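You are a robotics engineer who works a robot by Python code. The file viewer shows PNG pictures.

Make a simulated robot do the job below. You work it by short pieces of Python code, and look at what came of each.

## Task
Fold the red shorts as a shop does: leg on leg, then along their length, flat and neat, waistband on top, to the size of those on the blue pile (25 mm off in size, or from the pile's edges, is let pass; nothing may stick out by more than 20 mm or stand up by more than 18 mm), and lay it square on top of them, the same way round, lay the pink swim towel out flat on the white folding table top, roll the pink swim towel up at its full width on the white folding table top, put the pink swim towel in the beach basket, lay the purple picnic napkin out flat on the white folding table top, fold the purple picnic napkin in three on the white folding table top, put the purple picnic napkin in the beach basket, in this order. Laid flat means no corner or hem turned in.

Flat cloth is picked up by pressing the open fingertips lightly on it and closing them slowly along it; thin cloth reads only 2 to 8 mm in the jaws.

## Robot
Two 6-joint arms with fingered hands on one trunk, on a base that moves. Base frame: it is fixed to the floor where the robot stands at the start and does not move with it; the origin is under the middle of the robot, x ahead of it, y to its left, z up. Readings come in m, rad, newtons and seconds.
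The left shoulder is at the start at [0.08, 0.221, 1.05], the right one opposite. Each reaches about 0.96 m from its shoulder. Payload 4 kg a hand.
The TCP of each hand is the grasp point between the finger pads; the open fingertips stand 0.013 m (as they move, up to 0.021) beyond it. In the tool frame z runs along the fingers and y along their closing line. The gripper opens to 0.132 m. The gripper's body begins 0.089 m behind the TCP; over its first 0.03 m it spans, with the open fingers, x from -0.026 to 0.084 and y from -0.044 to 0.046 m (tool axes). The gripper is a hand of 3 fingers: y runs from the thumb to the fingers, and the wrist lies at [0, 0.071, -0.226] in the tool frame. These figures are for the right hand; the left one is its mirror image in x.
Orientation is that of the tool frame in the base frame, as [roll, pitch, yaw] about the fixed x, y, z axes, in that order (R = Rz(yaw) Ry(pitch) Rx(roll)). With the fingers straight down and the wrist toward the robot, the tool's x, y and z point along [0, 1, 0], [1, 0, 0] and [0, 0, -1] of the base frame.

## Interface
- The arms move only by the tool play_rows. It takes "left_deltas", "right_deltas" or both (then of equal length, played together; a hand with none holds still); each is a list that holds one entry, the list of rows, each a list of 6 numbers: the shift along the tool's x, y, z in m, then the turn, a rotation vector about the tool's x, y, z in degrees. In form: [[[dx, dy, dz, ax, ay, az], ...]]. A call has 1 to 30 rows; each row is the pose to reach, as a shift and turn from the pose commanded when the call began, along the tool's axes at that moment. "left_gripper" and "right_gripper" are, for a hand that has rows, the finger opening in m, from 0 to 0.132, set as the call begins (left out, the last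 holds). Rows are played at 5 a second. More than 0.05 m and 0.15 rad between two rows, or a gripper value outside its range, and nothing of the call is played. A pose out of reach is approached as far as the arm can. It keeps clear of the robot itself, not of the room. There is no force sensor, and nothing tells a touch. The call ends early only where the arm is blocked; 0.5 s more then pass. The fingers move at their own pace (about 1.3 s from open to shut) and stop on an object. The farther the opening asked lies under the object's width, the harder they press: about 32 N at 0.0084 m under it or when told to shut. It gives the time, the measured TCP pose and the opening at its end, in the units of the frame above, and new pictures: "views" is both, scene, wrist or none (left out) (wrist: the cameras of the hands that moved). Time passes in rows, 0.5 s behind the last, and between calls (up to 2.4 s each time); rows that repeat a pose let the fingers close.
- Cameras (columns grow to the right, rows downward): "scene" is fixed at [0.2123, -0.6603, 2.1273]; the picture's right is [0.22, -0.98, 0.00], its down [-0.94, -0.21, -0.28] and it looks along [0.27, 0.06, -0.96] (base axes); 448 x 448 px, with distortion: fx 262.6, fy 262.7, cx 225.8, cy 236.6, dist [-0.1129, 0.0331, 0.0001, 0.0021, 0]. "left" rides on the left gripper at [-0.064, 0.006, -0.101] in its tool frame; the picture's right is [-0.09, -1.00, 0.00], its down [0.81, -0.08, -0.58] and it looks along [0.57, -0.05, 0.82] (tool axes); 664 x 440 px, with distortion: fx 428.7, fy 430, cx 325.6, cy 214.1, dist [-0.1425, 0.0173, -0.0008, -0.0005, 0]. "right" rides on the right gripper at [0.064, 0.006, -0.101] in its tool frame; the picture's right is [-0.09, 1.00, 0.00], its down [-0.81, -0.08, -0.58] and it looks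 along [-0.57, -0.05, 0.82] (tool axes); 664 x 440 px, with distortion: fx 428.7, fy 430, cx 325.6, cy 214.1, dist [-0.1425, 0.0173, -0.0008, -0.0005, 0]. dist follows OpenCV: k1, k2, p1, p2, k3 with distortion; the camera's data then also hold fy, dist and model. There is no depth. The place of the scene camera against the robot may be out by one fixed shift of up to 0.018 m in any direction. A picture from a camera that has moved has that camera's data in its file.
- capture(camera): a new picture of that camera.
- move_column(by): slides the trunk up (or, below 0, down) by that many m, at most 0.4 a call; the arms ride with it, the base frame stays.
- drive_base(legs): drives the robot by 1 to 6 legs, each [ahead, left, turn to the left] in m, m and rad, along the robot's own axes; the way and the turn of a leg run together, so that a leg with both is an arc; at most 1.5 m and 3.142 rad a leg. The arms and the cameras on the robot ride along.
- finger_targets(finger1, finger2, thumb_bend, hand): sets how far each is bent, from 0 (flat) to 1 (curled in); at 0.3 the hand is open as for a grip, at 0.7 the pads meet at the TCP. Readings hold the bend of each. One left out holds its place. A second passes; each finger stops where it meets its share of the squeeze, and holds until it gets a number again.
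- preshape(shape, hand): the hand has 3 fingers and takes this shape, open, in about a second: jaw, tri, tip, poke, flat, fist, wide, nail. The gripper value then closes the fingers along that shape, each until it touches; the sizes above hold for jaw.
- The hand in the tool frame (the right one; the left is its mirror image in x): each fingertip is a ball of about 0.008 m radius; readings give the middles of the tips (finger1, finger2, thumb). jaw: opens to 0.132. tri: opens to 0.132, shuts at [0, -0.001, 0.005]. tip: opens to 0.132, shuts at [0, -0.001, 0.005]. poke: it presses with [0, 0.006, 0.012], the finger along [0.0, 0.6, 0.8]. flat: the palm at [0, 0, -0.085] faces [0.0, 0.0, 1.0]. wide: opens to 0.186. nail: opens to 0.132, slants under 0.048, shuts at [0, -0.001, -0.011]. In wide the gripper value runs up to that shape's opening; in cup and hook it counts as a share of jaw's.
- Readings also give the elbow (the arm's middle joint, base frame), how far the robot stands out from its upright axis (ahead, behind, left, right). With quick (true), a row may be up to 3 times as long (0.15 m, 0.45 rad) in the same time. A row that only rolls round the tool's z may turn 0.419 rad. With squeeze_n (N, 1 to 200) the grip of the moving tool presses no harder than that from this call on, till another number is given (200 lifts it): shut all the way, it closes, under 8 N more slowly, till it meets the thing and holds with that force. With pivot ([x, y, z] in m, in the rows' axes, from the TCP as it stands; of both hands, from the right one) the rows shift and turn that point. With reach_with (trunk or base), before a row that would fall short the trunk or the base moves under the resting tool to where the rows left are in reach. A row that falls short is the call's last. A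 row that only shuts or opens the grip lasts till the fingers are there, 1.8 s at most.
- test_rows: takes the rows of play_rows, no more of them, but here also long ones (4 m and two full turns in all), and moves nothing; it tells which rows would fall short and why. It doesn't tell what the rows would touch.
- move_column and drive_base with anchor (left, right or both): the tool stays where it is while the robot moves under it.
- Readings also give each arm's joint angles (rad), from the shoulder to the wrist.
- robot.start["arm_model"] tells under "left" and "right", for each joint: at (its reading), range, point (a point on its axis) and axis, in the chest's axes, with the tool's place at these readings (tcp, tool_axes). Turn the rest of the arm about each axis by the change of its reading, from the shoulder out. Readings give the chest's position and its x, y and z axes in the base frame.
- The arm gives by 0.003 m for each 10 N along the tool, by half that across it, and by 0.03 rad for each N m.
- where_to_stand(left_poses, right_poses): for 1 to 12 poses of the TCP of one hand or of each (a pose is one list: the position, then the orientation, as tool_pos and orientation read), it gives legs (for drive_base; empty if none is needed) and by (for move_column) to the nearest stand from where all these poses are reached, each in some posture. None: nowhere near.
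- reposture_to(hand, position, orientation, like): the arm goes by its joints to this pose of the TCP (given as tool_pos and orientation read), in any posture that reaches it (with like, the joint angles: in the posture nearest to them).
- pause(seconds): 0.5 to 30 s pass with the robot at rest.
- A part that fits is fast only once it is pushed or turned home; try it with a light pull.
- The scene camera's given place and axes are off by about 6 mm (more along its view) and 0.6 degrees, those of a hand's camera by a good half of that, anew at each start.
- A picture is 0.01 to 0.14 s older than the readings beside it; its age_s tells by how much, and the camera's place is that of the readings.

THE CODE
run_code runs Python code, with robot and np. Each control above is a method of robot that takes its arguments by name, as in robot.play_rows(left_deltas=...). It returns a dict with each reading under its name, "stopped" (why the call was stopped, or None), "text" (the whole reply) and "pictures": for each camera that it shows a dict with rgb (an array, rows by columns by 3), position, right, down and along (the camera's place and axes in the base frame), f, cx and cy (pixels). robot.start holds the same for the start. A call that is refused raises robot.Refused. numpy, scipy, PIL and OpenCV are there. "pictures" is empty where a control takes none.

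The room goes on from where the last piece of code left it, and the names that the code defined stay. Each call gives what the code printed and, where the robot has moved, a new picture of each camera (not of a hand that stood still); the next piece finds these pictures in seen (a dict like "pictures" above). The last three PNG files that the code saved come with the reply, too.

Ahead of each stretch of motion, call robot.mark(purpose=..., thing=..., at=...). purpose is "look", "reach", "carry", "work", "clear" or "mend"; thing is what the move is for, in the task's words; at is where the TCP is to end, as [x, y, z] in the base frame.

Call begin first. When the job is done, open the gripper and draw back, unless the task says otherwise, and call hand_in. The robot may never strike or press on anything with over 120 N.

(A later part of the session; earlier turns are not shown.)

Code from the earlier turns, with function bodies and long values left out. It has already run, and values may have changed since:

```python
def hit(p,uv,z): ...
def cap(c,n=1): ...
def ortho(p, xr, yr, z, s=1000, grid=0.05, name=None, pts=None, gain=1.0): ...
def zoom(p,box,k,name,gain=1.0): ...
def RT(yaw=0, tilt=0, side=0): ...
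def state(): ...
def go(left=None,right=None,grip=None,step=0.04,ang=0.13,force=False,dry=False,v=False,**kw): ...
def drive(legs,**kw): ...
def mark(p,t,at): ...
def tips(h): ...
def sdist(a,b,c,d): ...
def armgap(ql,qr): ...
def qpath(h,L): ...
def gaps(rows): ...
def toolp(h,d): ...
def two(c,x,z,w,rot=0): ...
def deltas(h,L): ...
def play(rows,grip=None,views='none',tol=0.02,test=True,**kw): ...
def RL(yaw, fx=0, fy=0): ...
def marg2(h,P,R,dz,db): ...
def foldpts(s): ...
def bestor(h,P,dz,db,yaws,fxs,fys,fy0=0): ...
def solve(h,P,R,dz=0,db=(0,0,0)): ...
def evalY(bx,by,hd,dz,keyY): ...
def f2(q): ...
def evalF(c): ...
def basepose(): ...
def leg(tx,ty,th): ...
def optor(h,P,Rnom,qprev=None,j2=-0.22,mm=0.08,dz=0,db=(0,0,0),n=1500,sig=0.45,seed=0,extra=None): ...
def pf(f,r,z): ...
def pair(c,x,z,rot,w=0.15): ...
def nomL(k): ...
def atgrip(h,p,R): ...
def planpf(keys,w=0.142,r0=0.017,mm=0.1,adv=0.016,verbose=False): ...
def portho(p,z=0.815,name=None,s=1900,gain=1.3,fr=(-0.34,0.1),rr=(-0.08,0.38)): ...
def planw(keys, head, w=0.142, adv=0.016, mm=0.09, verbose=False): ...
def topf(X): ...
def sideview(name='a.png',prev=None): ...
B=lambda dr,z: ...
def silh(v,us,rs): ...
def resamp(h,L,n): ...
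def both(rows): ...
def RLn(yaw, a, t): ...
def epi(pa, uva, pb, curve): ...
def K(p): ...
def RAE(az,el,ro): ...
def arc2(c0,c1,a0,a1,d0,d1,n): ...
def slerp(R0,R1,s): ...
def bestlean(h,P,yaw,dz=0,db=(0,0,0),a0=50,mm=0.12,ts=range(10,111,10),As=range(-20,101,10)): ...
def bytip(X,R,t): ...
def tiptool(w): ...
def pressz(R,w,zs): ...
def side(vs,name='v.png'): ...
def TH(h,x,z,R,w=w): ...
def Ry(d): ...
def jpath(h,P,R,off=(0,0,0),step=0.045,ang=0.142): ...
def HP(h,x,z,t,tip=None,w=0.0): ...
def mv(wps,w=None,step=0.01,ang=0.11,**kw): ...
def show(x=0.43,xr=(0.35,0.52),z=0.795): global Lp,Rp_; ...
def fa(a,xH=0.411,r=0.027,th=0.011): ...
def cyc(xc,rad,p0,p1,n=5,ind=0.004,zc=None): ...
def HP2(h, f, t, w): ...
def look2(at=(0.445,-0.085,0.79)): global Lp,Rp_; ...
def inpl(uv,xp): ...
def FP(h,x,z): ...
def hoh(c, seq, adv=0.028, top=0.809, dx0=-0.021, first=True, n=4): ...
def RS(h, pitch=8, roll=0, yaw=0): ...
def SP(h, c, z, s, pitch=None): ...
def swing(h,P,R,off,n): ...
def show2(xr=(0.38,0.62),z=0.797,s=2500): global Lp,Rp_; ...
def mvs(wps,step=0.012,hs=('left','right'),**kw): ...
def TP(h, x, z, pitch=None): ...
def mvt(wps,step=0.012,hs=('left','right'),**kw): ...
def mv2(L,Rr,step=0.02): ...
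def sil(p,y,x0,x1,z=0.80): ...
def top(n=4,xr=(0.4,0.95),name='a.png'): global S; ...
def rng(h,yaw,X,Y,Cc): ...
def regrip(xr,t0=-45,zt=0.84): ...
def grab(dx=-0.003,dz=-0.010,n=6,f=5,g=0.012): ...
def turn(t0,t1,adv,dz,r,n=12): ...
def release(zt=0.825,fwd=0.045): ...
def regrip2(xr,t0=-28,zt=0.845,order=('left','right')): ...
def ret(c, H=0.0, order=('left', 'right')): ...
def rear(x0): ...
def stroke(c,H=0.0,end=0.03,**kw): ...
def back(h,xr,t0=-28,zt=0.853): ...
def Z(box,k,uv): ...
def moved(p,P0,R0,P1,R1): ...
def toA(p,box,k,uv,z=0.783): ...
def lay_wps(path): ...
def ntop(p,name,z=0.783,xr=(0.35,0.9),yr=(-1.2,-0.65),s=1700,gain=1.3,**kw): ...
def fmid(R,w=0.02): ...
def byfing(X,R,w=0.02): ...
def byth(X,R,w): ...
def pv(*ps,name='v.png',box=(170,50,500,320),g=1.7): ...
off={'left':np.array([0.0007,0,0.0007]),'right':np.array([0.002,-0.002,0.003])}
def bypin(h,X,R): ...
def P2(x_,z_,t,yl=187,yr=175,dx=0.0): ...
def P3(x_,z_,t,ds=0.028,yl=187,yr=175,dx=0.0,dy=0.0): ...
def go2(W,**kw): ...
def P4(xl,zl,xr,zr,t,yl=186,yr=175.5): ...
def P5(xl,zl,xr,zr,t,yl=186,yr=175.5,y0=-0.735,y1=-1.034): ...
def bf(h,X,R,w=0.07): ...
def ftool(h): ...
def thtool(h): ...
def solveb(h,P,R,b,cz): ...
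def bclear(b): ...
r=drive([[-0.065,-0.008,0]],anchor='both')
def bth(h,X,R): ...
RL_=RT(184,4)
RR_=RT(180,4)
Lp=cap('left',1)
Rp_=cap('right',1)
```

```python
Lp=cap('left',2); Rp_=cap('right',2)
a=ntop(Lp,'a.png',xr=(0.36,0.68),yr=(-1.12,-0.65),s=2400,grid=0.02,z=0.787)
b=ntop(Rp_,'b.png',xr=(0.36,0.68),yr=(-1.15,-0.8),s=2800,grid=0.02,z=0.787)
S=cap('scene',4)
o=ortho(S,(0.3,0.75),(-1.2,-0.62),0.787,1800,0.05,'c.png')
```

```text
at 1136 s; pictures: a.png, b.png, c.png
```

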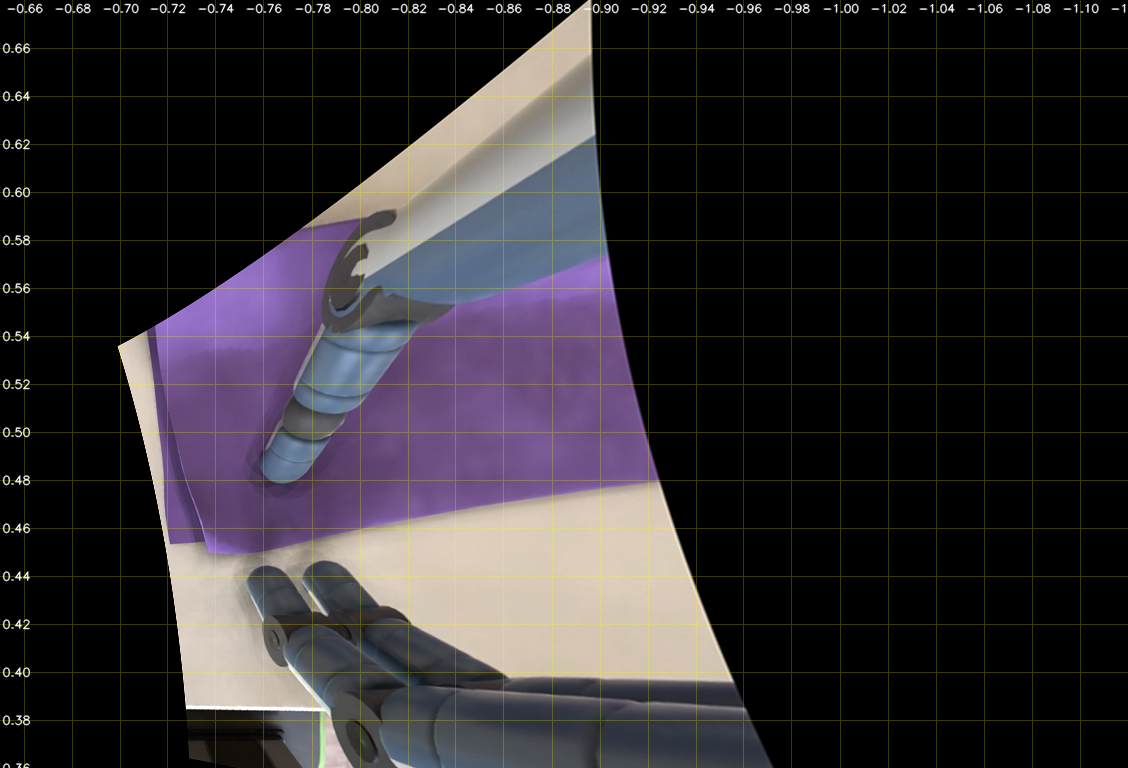

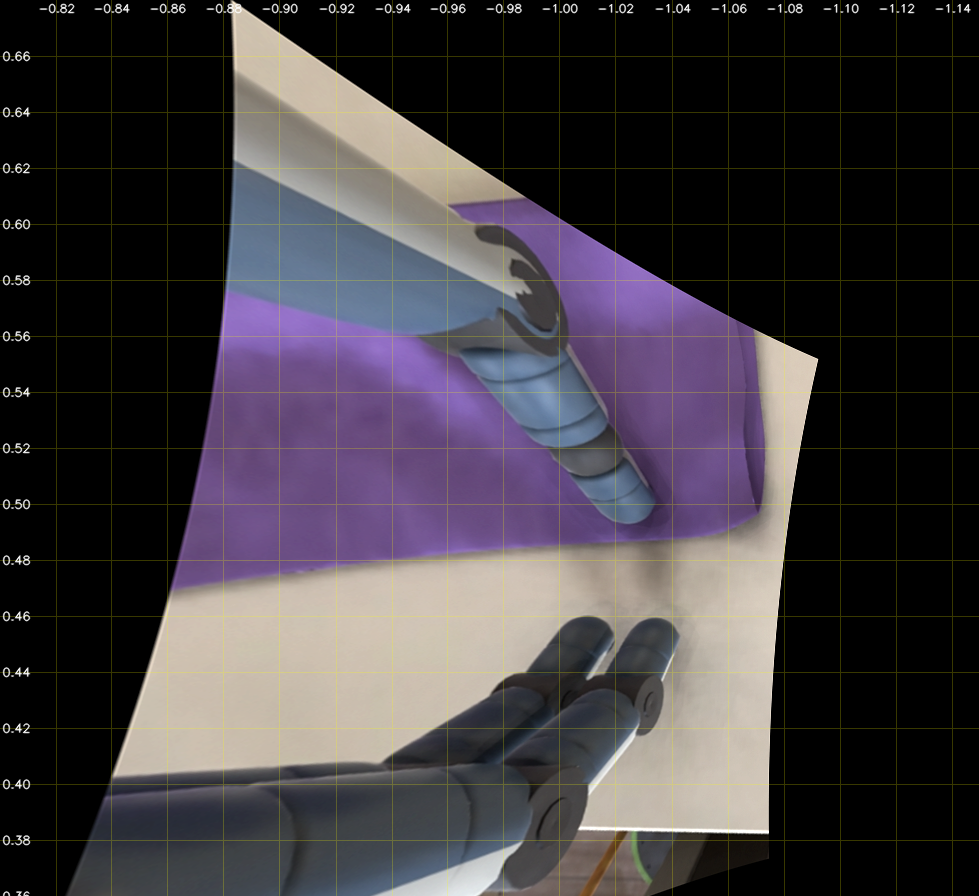

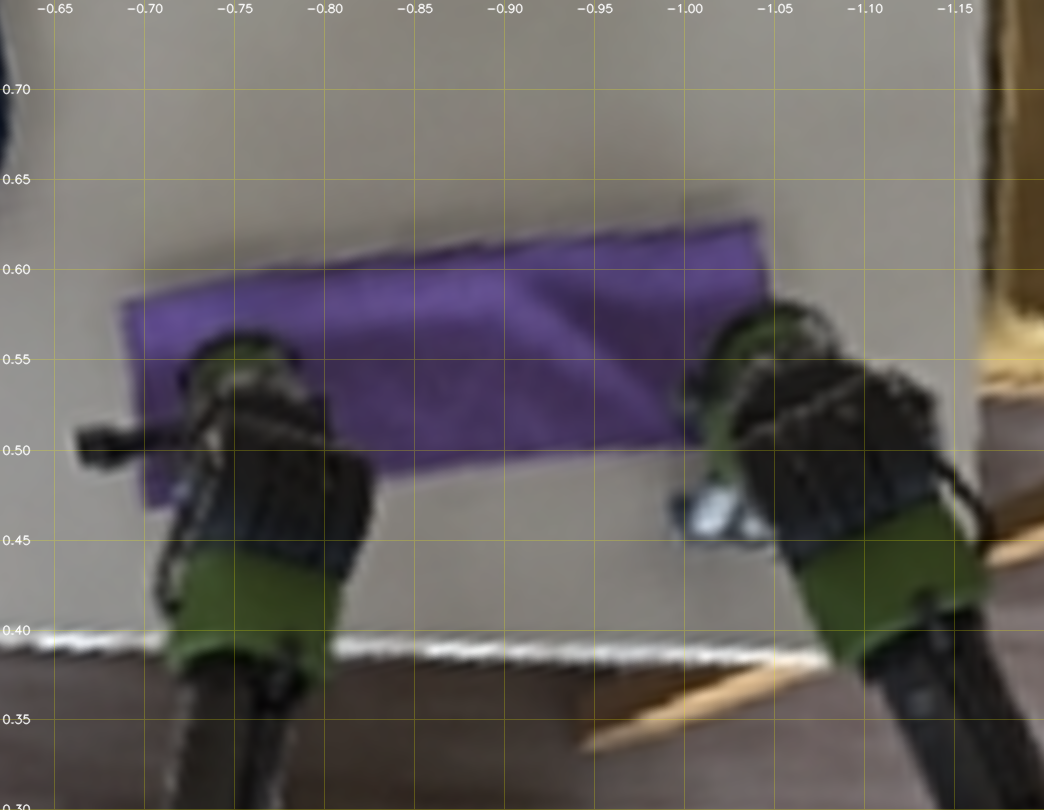

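```python
mark('mend','purple picnic napkin',[0.505,-1.022,0.80])
go(right=[(bth('right',(0.502,-1.027,0.806),RR_),RR_),(bth('right',(0.535,-1.022,0.825),RT(180,-3)),RT(180,-3))],step=0.014)
print(tips('right'))
Rp_=cap('right',2)
b=ntop(Rp_,'b.png',xr=(0.44,0.66),yr=(-1.12,-0.85),s=4000,grid=0.02,z=0.787)
zoom(Rp_,(0,0,420,200),3,'a.png',1.7)
```

```text
[[ 0.4863 -1.0351  0.8238]
 [ 0.4866 -1.0113  0.8232]
 [ 0.5349 -1.0232  0.8262]]
at 1137 s; pictures: scene, right, b.png, a.png
```

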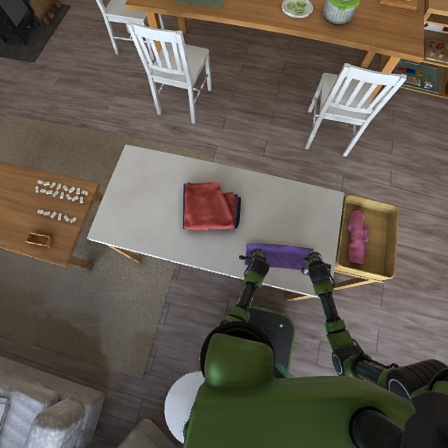

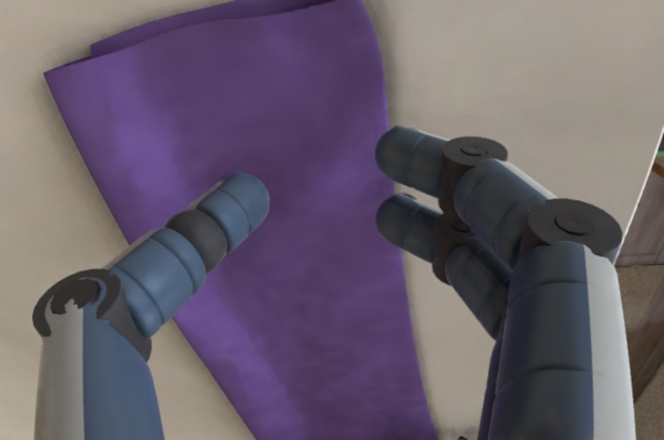

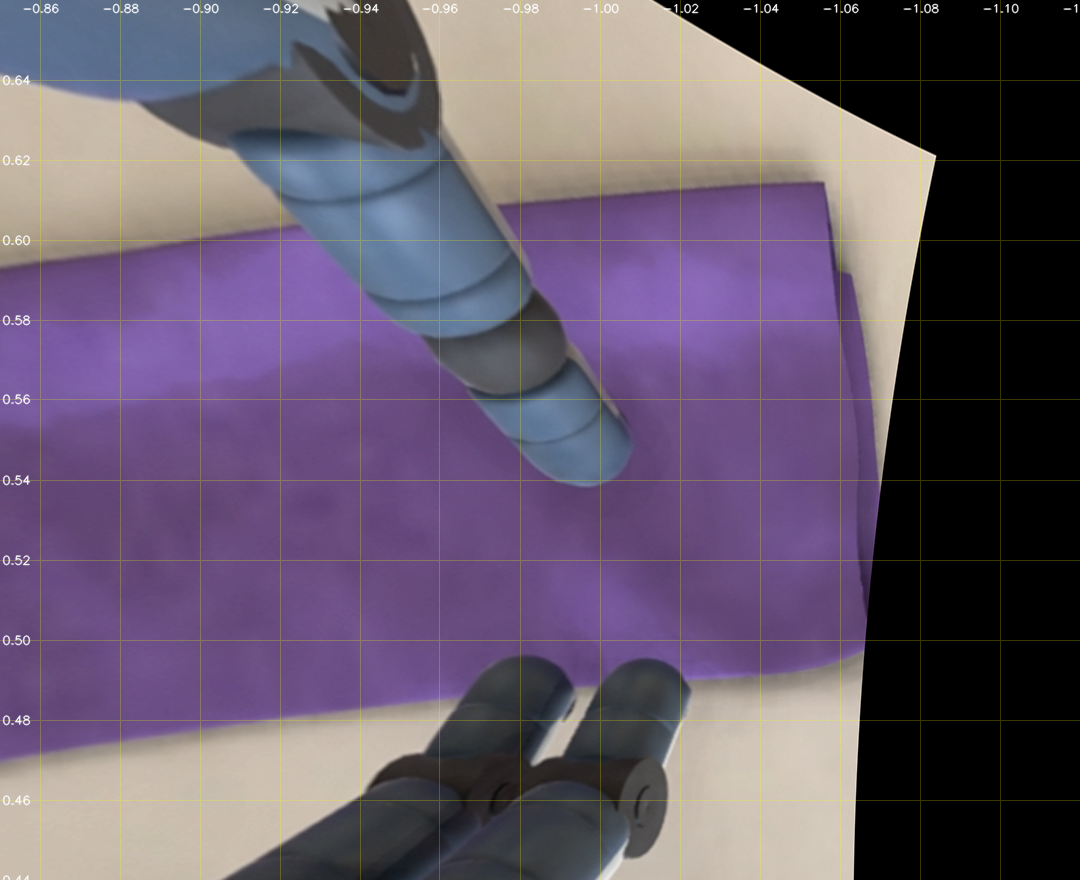

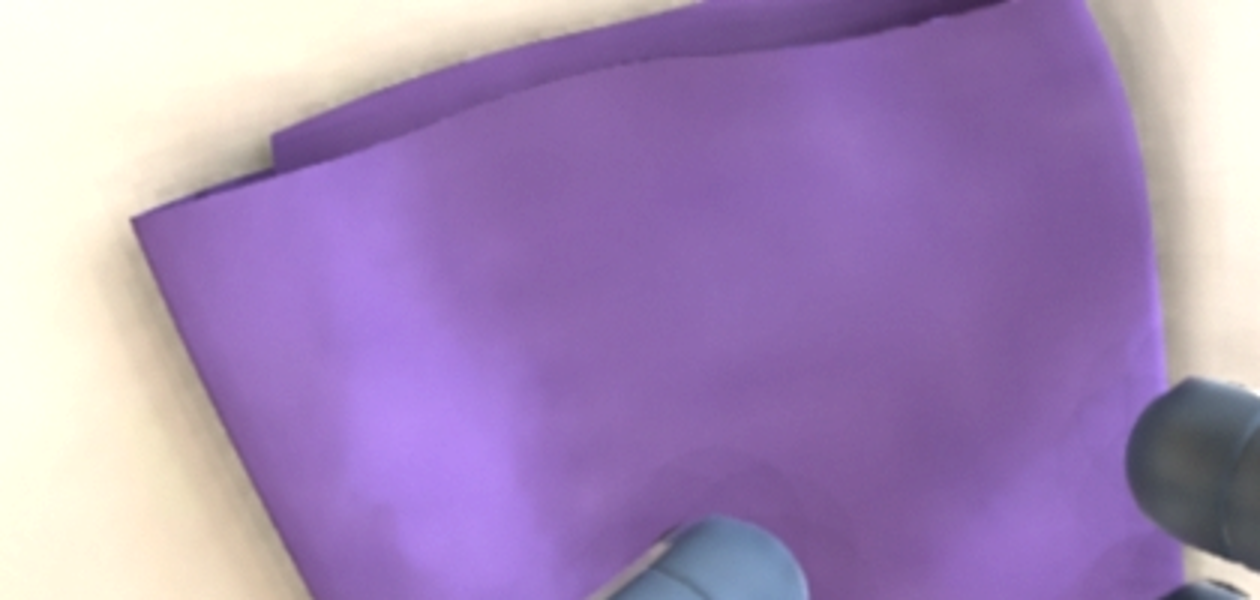

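```python
RR_=RT(180,8)
mark('mend','purple picnic napkin',[0.575,-1.018,0.80])
go(right=[(bth('right',(0.562,-1.024,0.804),RR_),RR_),(bth('right',(0.566,-1.024,0.7928),RR_),RR_),(bth('right',(0.594,-1.018,0.7928),RR_),RR_)],step=[0.015,0.007,0.008])
print(tips('right'))
Rp_=cap('right',2)
b=ntop(Rp_,'b.png',xr=(0.44,0.68),yr=(-1.12,-0.85),s=4000,grid=0.02,z=0.787)
```

```text
[[ 0.5448 -1.0297  0.8016]
 [ 0.5451 -1.0059  0.8009]
 [ 0.593  -1.0178  0.7948]]
at 1140 s; pictures: scene, right, b.png
```

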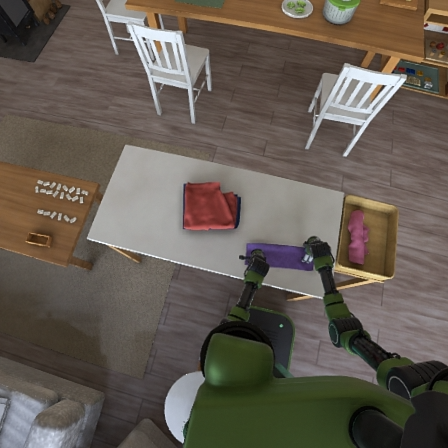

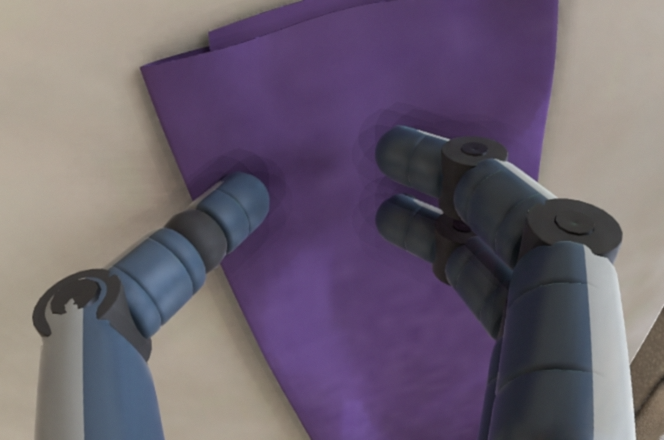

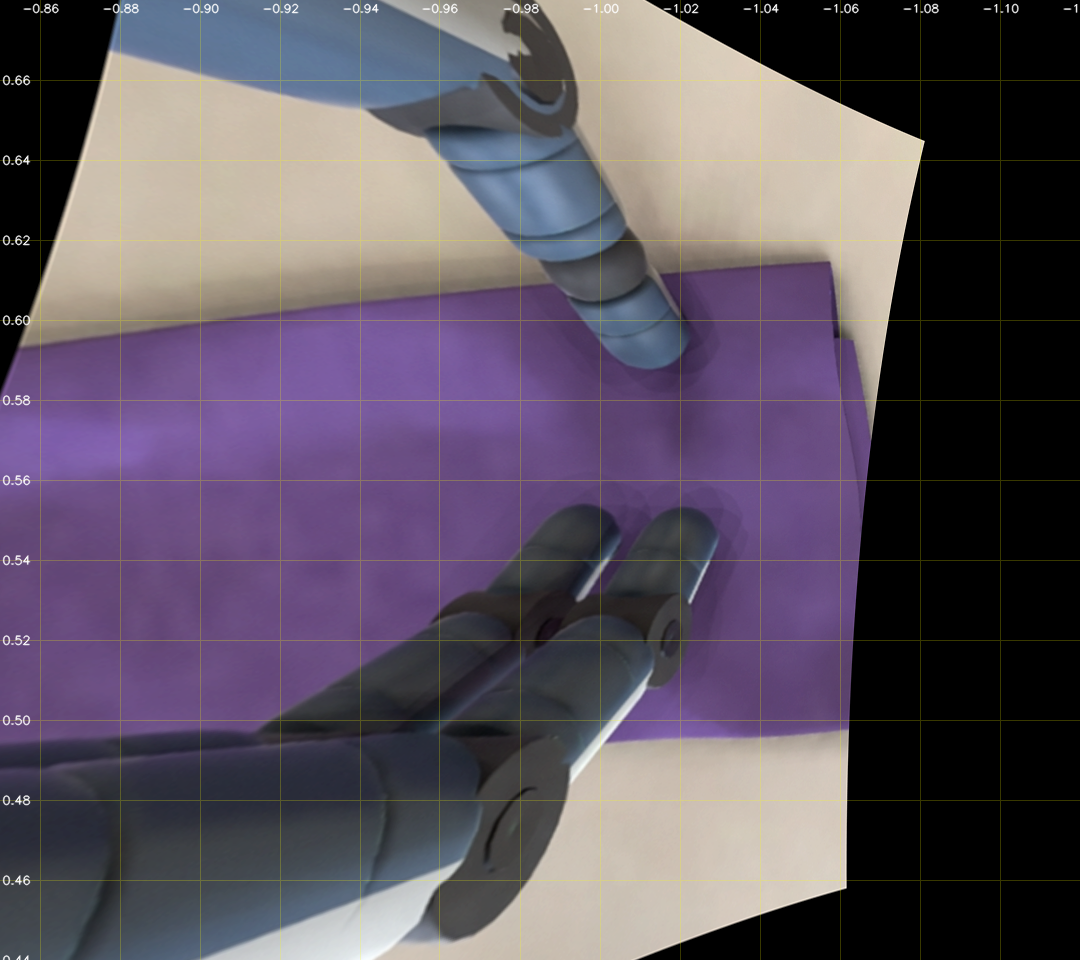

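```python
RR_=RT(180,4)
mark('carry','purple picnic napkin',[0.36,-1.07,0.797])
go(right=[(bth('right',(0.590,-1.019,0.808),RT(180,7)),RT(180,7)),(bth('right',(0.538,-1.022,0.808),RR_),RR_),(bth('right',(0.532,-1.022,0.7895),RR_),RR_)],step=[0.015,0.026,0.009])
print(tips('left'),tips('right'))
go(left=[(bth('left',(0.470,-0.774,0.790),RL_),RL_)],
   right=[(bth('right',(0.495,-1.032,0.7895),RR_),RR_)],step=0.009)
print(tips('left'),tips('right'));state()
Lp=cap('left',1); Rp_=cap('right',1)
pv(Lp,Rp_,box=(150,0,520,330))
```

```text
[[ 0.4356 -0.7557  0.7929]
 [ 0.4371 -0.7807  0.7927]
 [ 0.4849 -0.765   0.7899]] [[ 0.4825 -1.0356  0.7954]
 [ 0.4827 -1.0118  0.7946]
 [ 0.531  -1.0236  0.7919]]
[[ 0.4195 -0.7639  0.793 ]
 [ 0.421  -0.7889  0.7929]
 [ 0.4688 -0.7733  0.79  ]] [[ 0.4456 -1.0449  0.7944]
 [ 0.4458 -1.0211  0.7936]
 [ 0.4948 -1.0322  0.793 ]]
left [ 0.444  -0.7749  0.7965] err [-0.0019  0.0027 -0.    ] rot err 0.2 w 0.0311 q [-0.22 -0.23  0.    1.63 -0.24 -0.8  -2.73]
right [ 0.4702 -1.0328  0.7971] err [-0.0019  0.0002  0.0014] rot err 0.2 w 0.0342 q [-0.4  -0.12  0.    1.52 -0.32 -0.84 -2.59]
base [0.0365, -0.9434, 0.003] chest [0.0383, -0.9386, 1.4982] t 1143.2
at 1143 s; pictures: scene, right, left, v.png
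```

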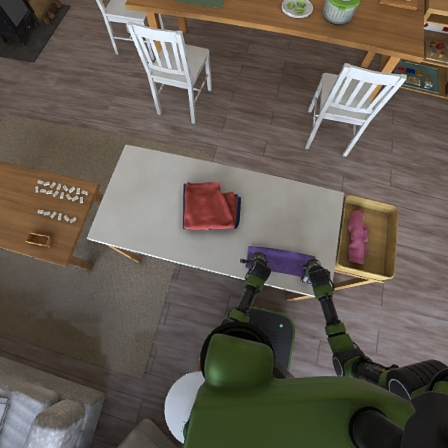

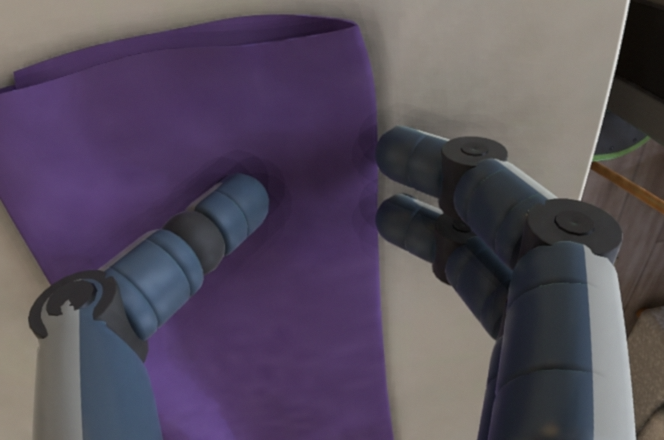

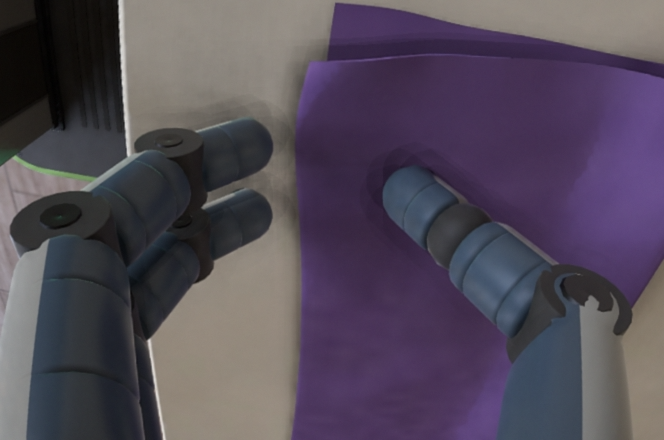

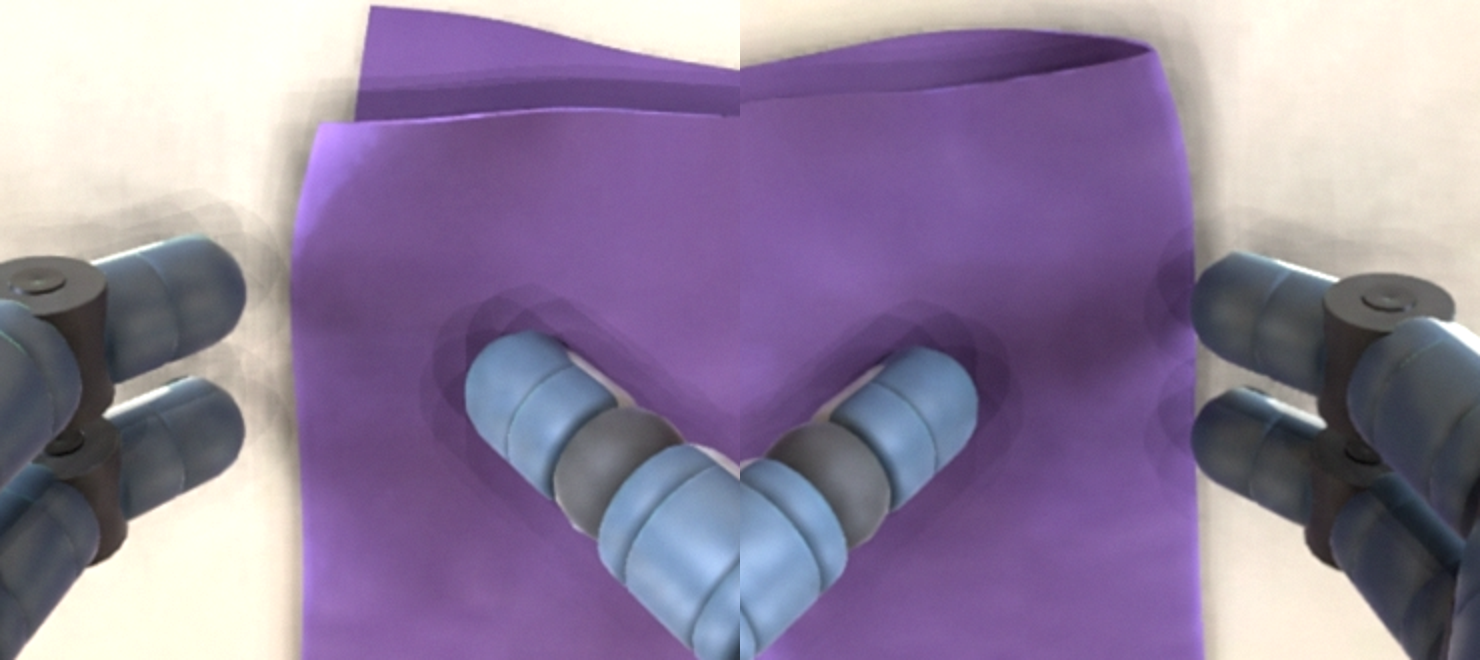

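```python
print('edge L',hit(Lp,[(120,10),(126,140),(157,420)],0.781),'edge R',hit(Rp_,[(628,5),(592,170)],0.781))
RL_=RT(182,4)
go(left=[(bth('left',(0.392,-0.808,0.7897),RL_),RL_)],
   right=[(bth('right',(0.388,-1.0675,0.7895),RR_),RR_)],step=0.012)
print(tips('left'),tips('right'));state()
Lp=cap('left',2); Rp_=cap('right',2)
a=ntop(Lp,'a.png',xr=(0.30,0.54),yr=(-1.0,-0.72),s=3000,grid=0.02,z=0.783)
b=ntop(Rp_,'b.png',xr=(0.30,0.54),yr=(-1.16,-0.88),s=3000,grid=0.02,z=0.783)
```

```text
edge L [[ 0.3801 -0.7395  0.781 ]
 [ 0.3791 -0.7798  0.781 ]
 [ 0.3745 -0.9583  0.781 ]] edge R [[ 0.3764 -1.0757  0.781 ]
 [ 0.376  -1.02    0.781 ]]
[[ 0.3421 -0.7975  0.7923]
 [ 0.3428 -0.8226  0.7921]
 [ 0.391  -0.8085  0.7893]] [[ 0.3395 -1.0806  0.7955]
 [ 0.3397 -1.0568  0.7947]
 [ 0.3885 -1.0686  0.7928]]
left [ 0.3662 -0.8093  0.7958] err [-0.0017  0.0015 -0.0004] rot err 0.3 w 0.0331 q [-0.45 -0.4   0.    1.75 -0.4  -0.82 -2.46]
right [ 0.3641 -1.0685  0.7984] err [-0.0003  0.0006  0.0048] rot err 0.4 w 0.0333 q [-0.45 -0.41  0.    1.76 -0.37 -0.8  -2.5 ]
base [0.0365, -0.9434, 0.003] chest [0.0365, -0.9385, 1.4984] t 1145.7
at 1146 s; pictures: scene, right, left, a.png, b.png
```

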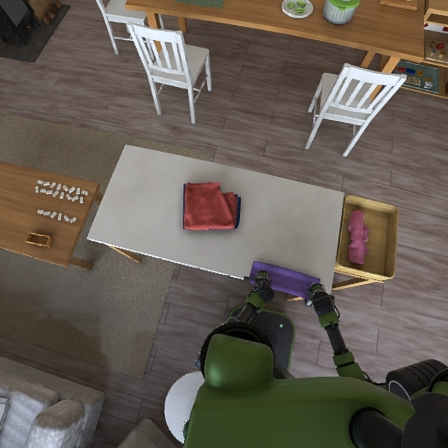

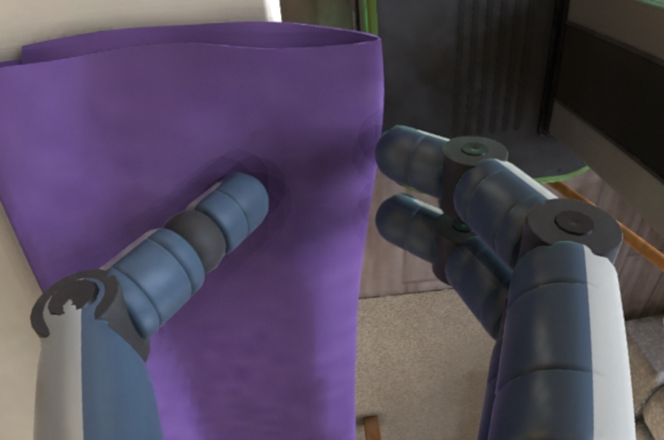

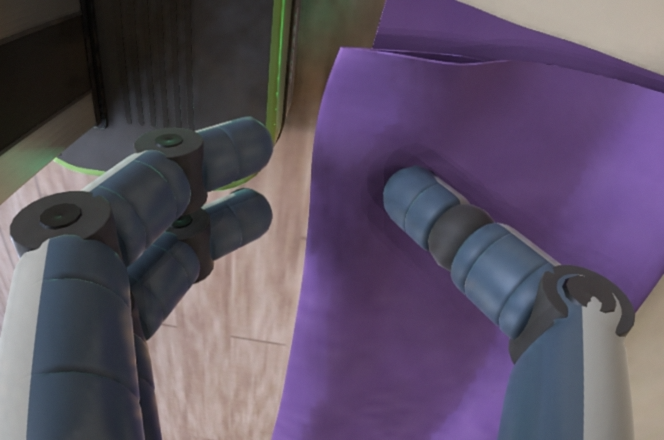

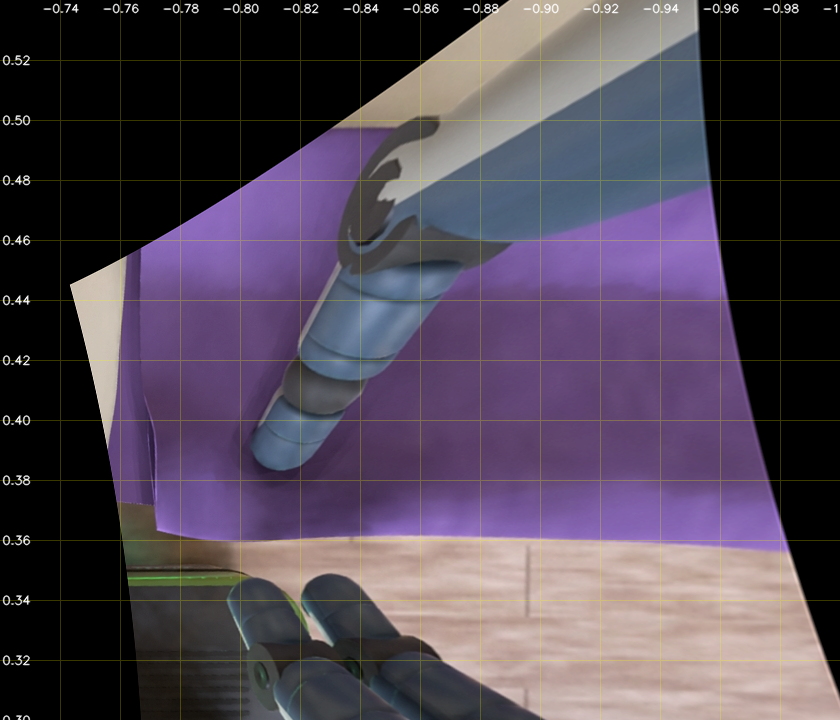

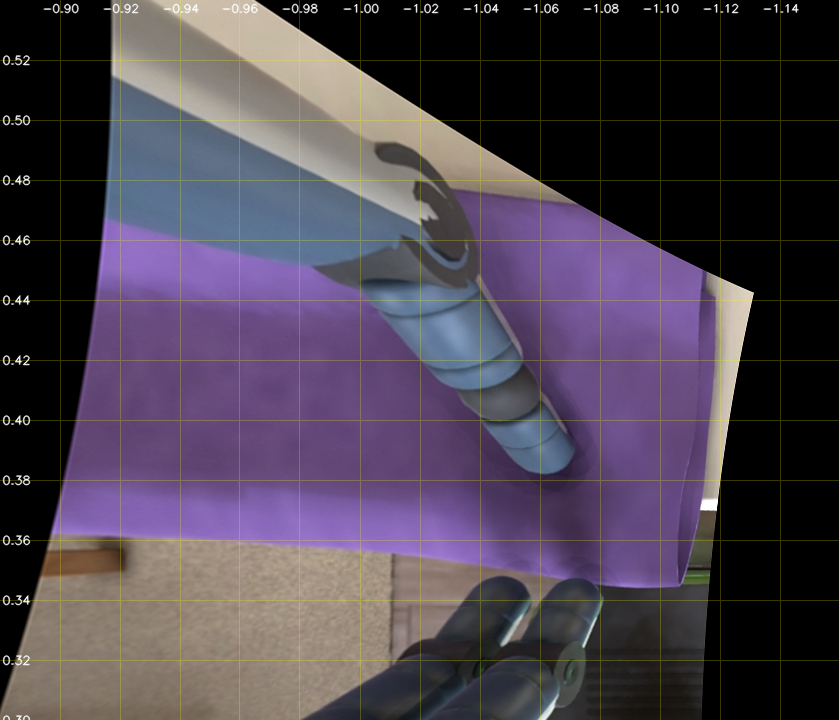

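```python
go(left=[(bth('left',(0.392,-0.808,0.7875),RL_),RL_),(bth('left',(0.383,-0.808,0.7875),RL_),RL_)],
   right=[(bth('right',(0.387,-1.0675,0.7895),RR_),RR_),(bth('right',(0.3825,-1.0675,0.7895),RR_),RR_)],step=0.005)
print(tips('left'),tips('right'))
mark('reach','purple picnic napkin',[0.38,-0.81,0.785])
off['left']=np.array([-0.001,0.0015,-0.0005]);off['right']=np.array([-0.0005,0.0005,0.001])
go(left=[(bth('left',(0.381,-0.808,0.803),RL_),RL_)],right=[(bth('right',(0.378,-1.0675,0.806),RR_),RR_)],step=0.009)
Lp=cap('left',2); Rp_=cap('right',2)
a=ntop(Lp,'a.png',xr=(0.30,0.54),yr=(-1.0,-0.72),s=3000,grid=0.02,z=0.783)
b=ntop(Rp_,'b.png',xr=(0.30,0.54),yr=(-1.16,-0.88),s=3000,grid=0.02,z=0.783)
print(tips('left'),tips('right'));state()
```

```text
[[ 0.3345 -0.7971  0.794 ]
 [ 0.3352 -0.8222  0.7939]
 [ 0.3846 -0.808   0.7923]] [[ 0.3338 -1.0811  0.7956]
 [ 0.334  -1.0573  0.7948]
 [ 0.3828 -1.0692  0.7929]]
[[ 0.3301 -0.7976  0.8056]
 [ 0.3309 -0.8227  0.8055]
 [ 0.3781 -0.809   0.8034]] [[ 0.328  -1.0797  0.8101]
 [ 0.3282 -1.0559  0.8094]
 [ 0.377  -1.0677  0.8072]]
left [ 0.3543 -0.8094  0.809 ] err [-0.0017  0.0011 -0.    ] rot err 0.2 w 0.0321 q [-0.47 -0.43  0.    1.81 -0.39 -0.85 -2.45]
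right [ 0.3526 -1.0676  0.8129] err [-0.0015  0.0003  0.0022] rot err 0.2 w 0.0323 q [-0.47 -0.44  0.    1.82 -0.37 -0.85 -2.5 ]
base [0.0364, -0.9434, 0.003] chest [0.0365, -0.9387, 1.4984] t 1148.2
at 1148 s; pictures: scene, right, left, a.png, b.png
```

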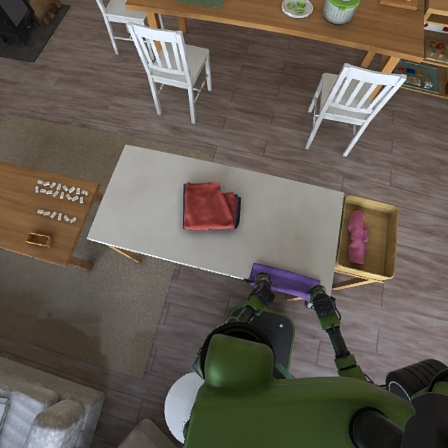

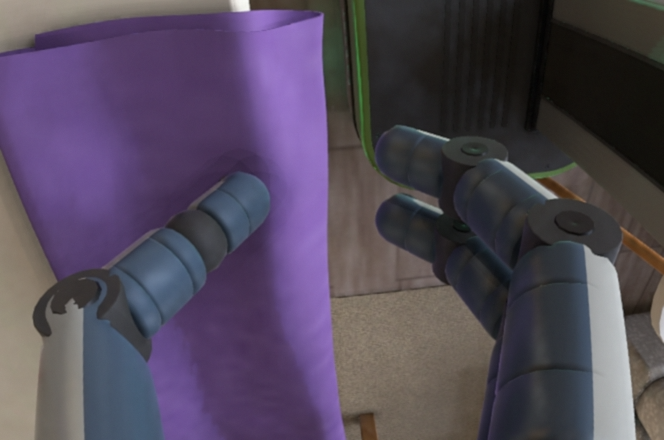

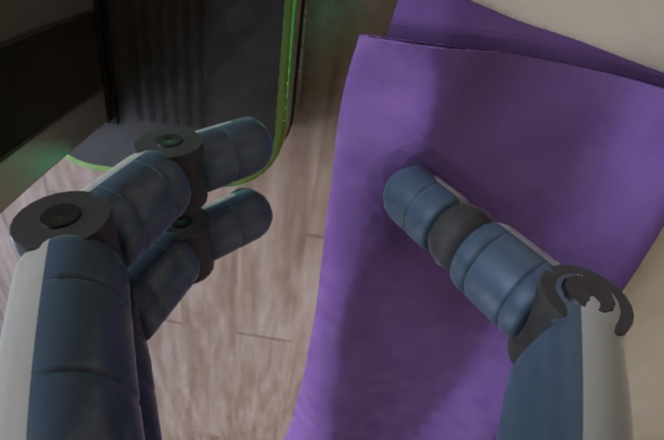

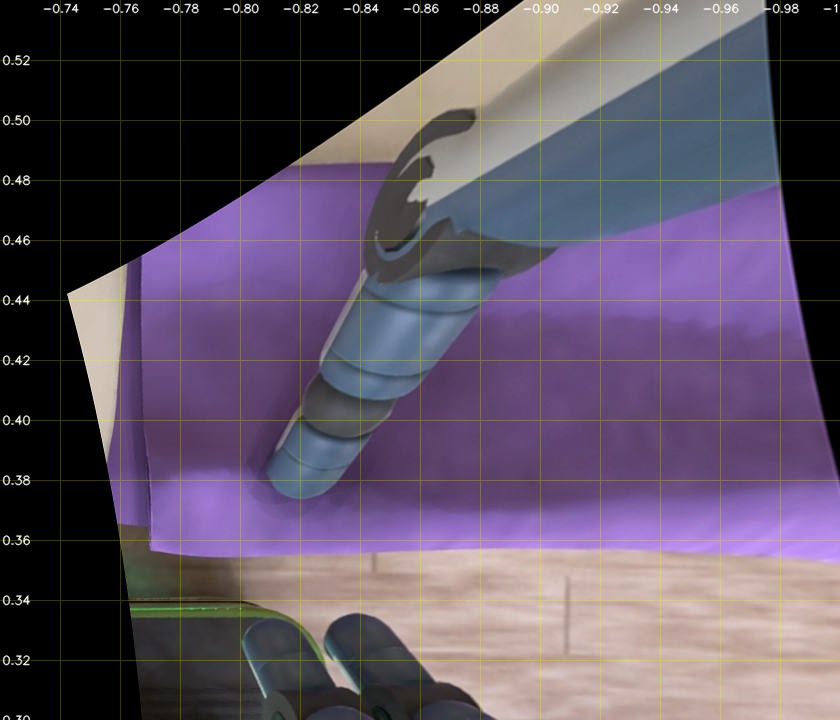

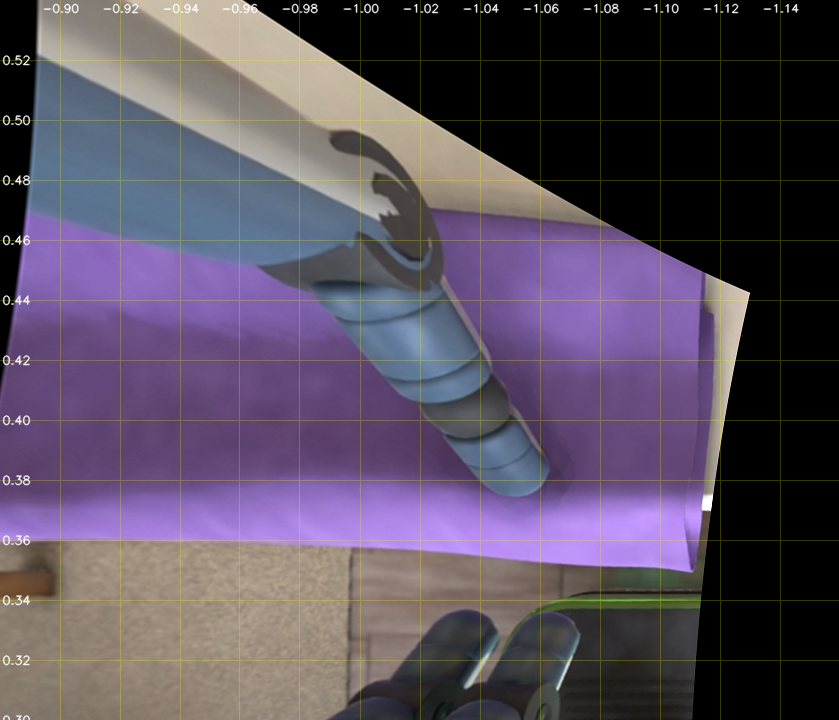

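```python
def byF(h,F,R,w): return np.array(F,float)-R@np.mean(tiptool(w)[:2],0)-off[h]
def byT(h,X,R,w): return np.array(X,float)-R@tiptool(w)[2]-off[h]
w_=0.062
def RR2(t): return RT(180,t),RT(180,t)
Wl=[];Wr=[]
for t_,xl,xr in ((-12,0.383,0.380),(-28,0.385,0.381),(-42,0.392,0.388),(-42,0.4255,0.4205)):
    a_,b_=RR2(t_)
    Wl.append((byT('left',(xl,-0.809,0.8045),a_,w_),a_));Wr.append((byT('right',(xr,-1.068,0.8035),b_,w_),b_))
for (P_,R_) in (Wl[-1],Wr[-1]): print(P_+tiptool(w_)@R_.T)
print(go(left=Wl,right=Wr,dry=True,step=0.015))
go(left=Wl[:3],right=Wr[:3],grip={'left':w_,'right':w_},step=0.015)
print(tips('left'),tips('right'));state()
Lp=cap('left',1); Rp_=cap('right',1)
```

```text
[[ 0.3697 -0.8225  0.7511]
 [ 0.3697 -0.7985  0.7511]
 [ 0.4265 -0.8105  0.805 ]]
[[ 0.3642 -1.0805  0.7486]
 [ 0.3642 -1.0565  0.7486]
 [ 0.421  -1.0685  0.8025]]
chk left n 11 margin 0.58 elbowz 1.14 jump 0.25 qend [-0.88 -0.46  0.    1.38 -1.91 -0.94 -0.86]  []
chk right n 11 margin 0.58 elbowz 1.14 jump 0.27 qend [-0.9  -0.46  0.    1.37 -1.9  -0.97 -0.85]  []
True
[[ 0.3314 -0.797   0.7532]
 [ 0.3318 -0.8212  0.7527]
 [ 0.3897 -0.8099  0.8071]] [[ 0.3292 -1.0801  0.7506]
 [ 0.3299 -1.055   0.75  ]
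 [ 0.3882 -1.0682  0.8039]]
left [ 0.3574 -0.8091  0.7829] err [-0.0027  0.0014  0.0004] rot err 0.4 w 0.0613 q [-1.18 -0.49  0.    1.37 -1.72 -1.18 -0.88]
right [ 0.3554 -1.068   0.7806] err [-0.0002  0.0005  0.0006] rot err 0.1 w 0.0617 q [-1.21 -0.48  0.    1.36 -1.7  -1.2  -0.87]
base [0.0365, -0.9434, 0.003] chest [0.0361, -0.9387, 1.4984] t 1150.5
at 1151 s; pictures: scene, right, left
```

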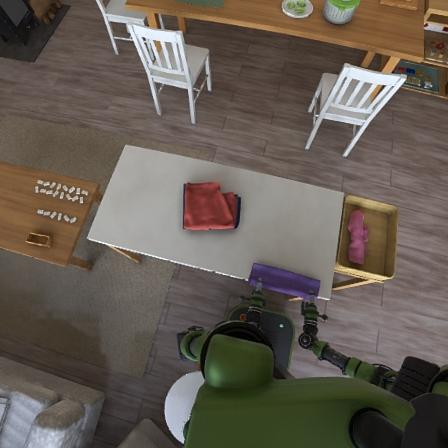

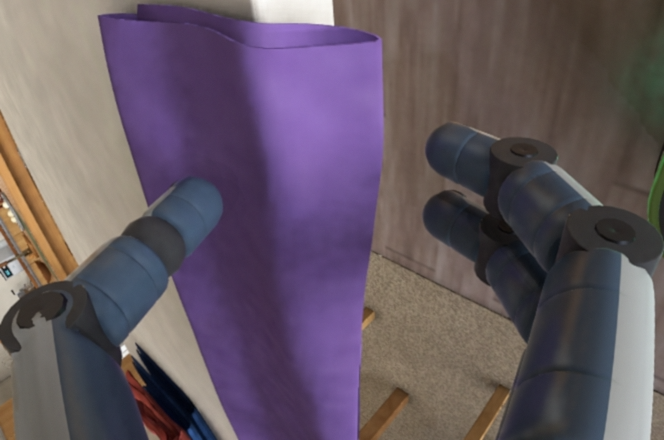

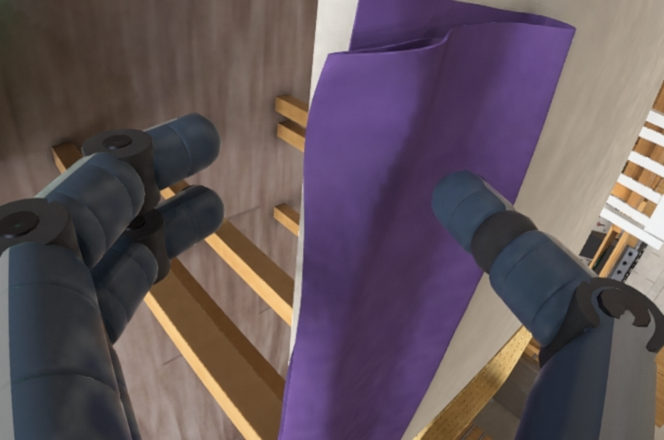

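```python
def hitx(p,uv,x0):
    A0=hit(p,uv,0.0);C=np.array(p['position']);D=A0-C
    return C+D*((x0-C[0])/D[:,0])[:,None]
print('L crease',hitx(Lp,[(329,54),(305,140),(302,220)],0.355))
print('L edge face',hitx(Lp,[(320,5),(313,70),(357,5)],0.379))
print('R crease',hitx(Rp_,[(381,38),(382,150),(373,230)],0.352))
print('R edge face',hitx(Rp_,[(333,5),(252,5)],0.372))
pv(Lp,Rp_,box=(170,0,500,270))
```

```text
L crease [[ 0.355  -0.7703  0.7835]
 [ 0.355  -0.7944  0.7774]
 [ 0.355  -0.8199  0.7785]]
L edge face [[ 0.379  -0.7658  0.7527]
 [ 0.379  -0.7861  0.7518]
 [ 0.379  -0.7631  0.7678]]
R crease [[ 0.352  -1.1063  0.7579]
 [ 0.352  -1.0736  0.7588]
 [ 0.352  -1.047   0.7645]]
R edge face [[ 0.372  -1.113   0.7534]
 [ 0.372  -1.1183  0.7827]]
at 1151 s; pictures: v.png
```

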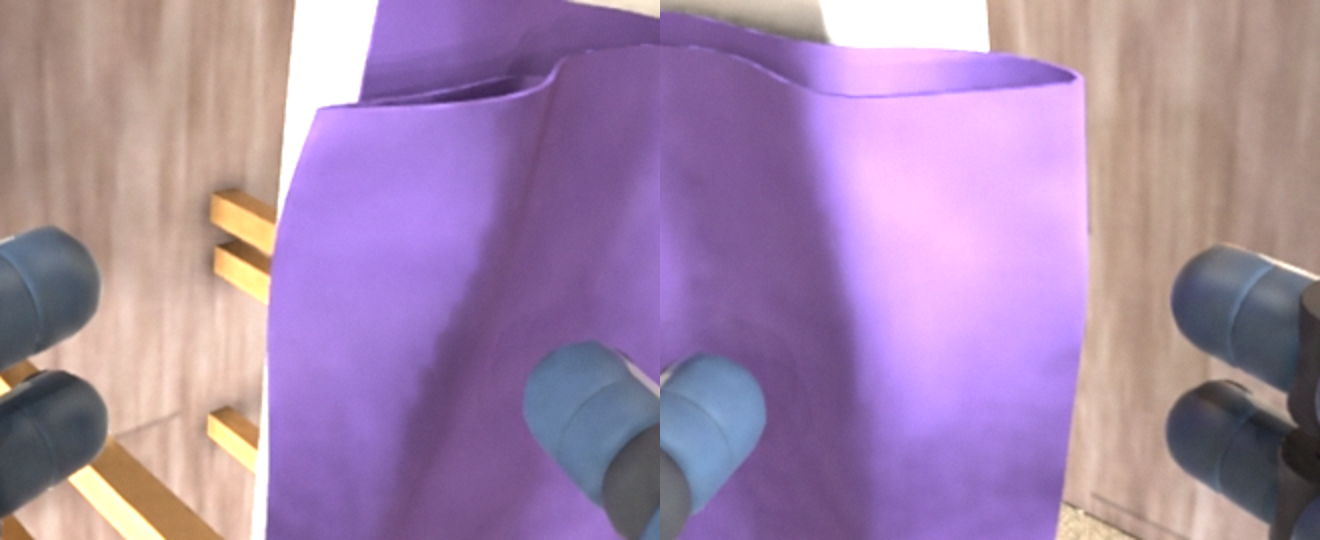

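```python
off['left']=np.array([-0.002,0.0015,0.001]);off['right']=np.array([0.0,0.0005,0.001])
def FF(xl,zl,tl,xr,zr,tr,w,yl=-0.809,yr=-1.068):
    a_,b_=RT(180,tl),RT(180,tr)
    return (byF('left',(xl,yl,zl),a_,w),a_),(byF('right',(xr,yr,zr),b_,w),b_)
W=[FF(0.345,0.754,-42,0.340,0.7445,-46,w_),FF(0.3665,0.756,-42,0.3610,0.745,-46,w_),FF(0.367,0.772,-38,0.3615,0.768,-40,w_),FF(0.367,0.788,-30,0.3615,0.788,-30,w_)]
go2(W,step=0.010)
print(tips('left'),tips('right'));state()
Lp=cap('left',1); Rp_=cap('right',1)
pv(Lp,Rp_,box=(150,0,520,300))
```

```text
[[ 0.3649 -0.797   0.7899]
 [ 0.3653 -0.8212  0.7894]
 [ 0.4331 -0.8093  0.8306]] [[ 0.3585 -1.0793  0.7891]
 [ 0.3592 -1.0542  0.7885]
 [ 0.4274 -1.0678  0.8288]]
left [ 0.3965 -0.8088  0.8136] err [-0.0025  0.0017  0.0009] rot err 0.4 w 0.0613 q [-0.72 -0.52  0.    1.64 -1.57 -0.67 -1.28]
right [ 0.3905 -1.0674  0.813 ] err [-0.001   0.0011  0.0003] rot err 0.3 w 0.0611 q [-0.74 -0.53  0.    1.65 -1.56 -0.69 -1.28]
base [0.0365, -0.9434, 0.003] chest [0.0364, -0.9386, 1.4984] t 1153.3
at 1153 s; pictures: scene, right, left, v.png
```

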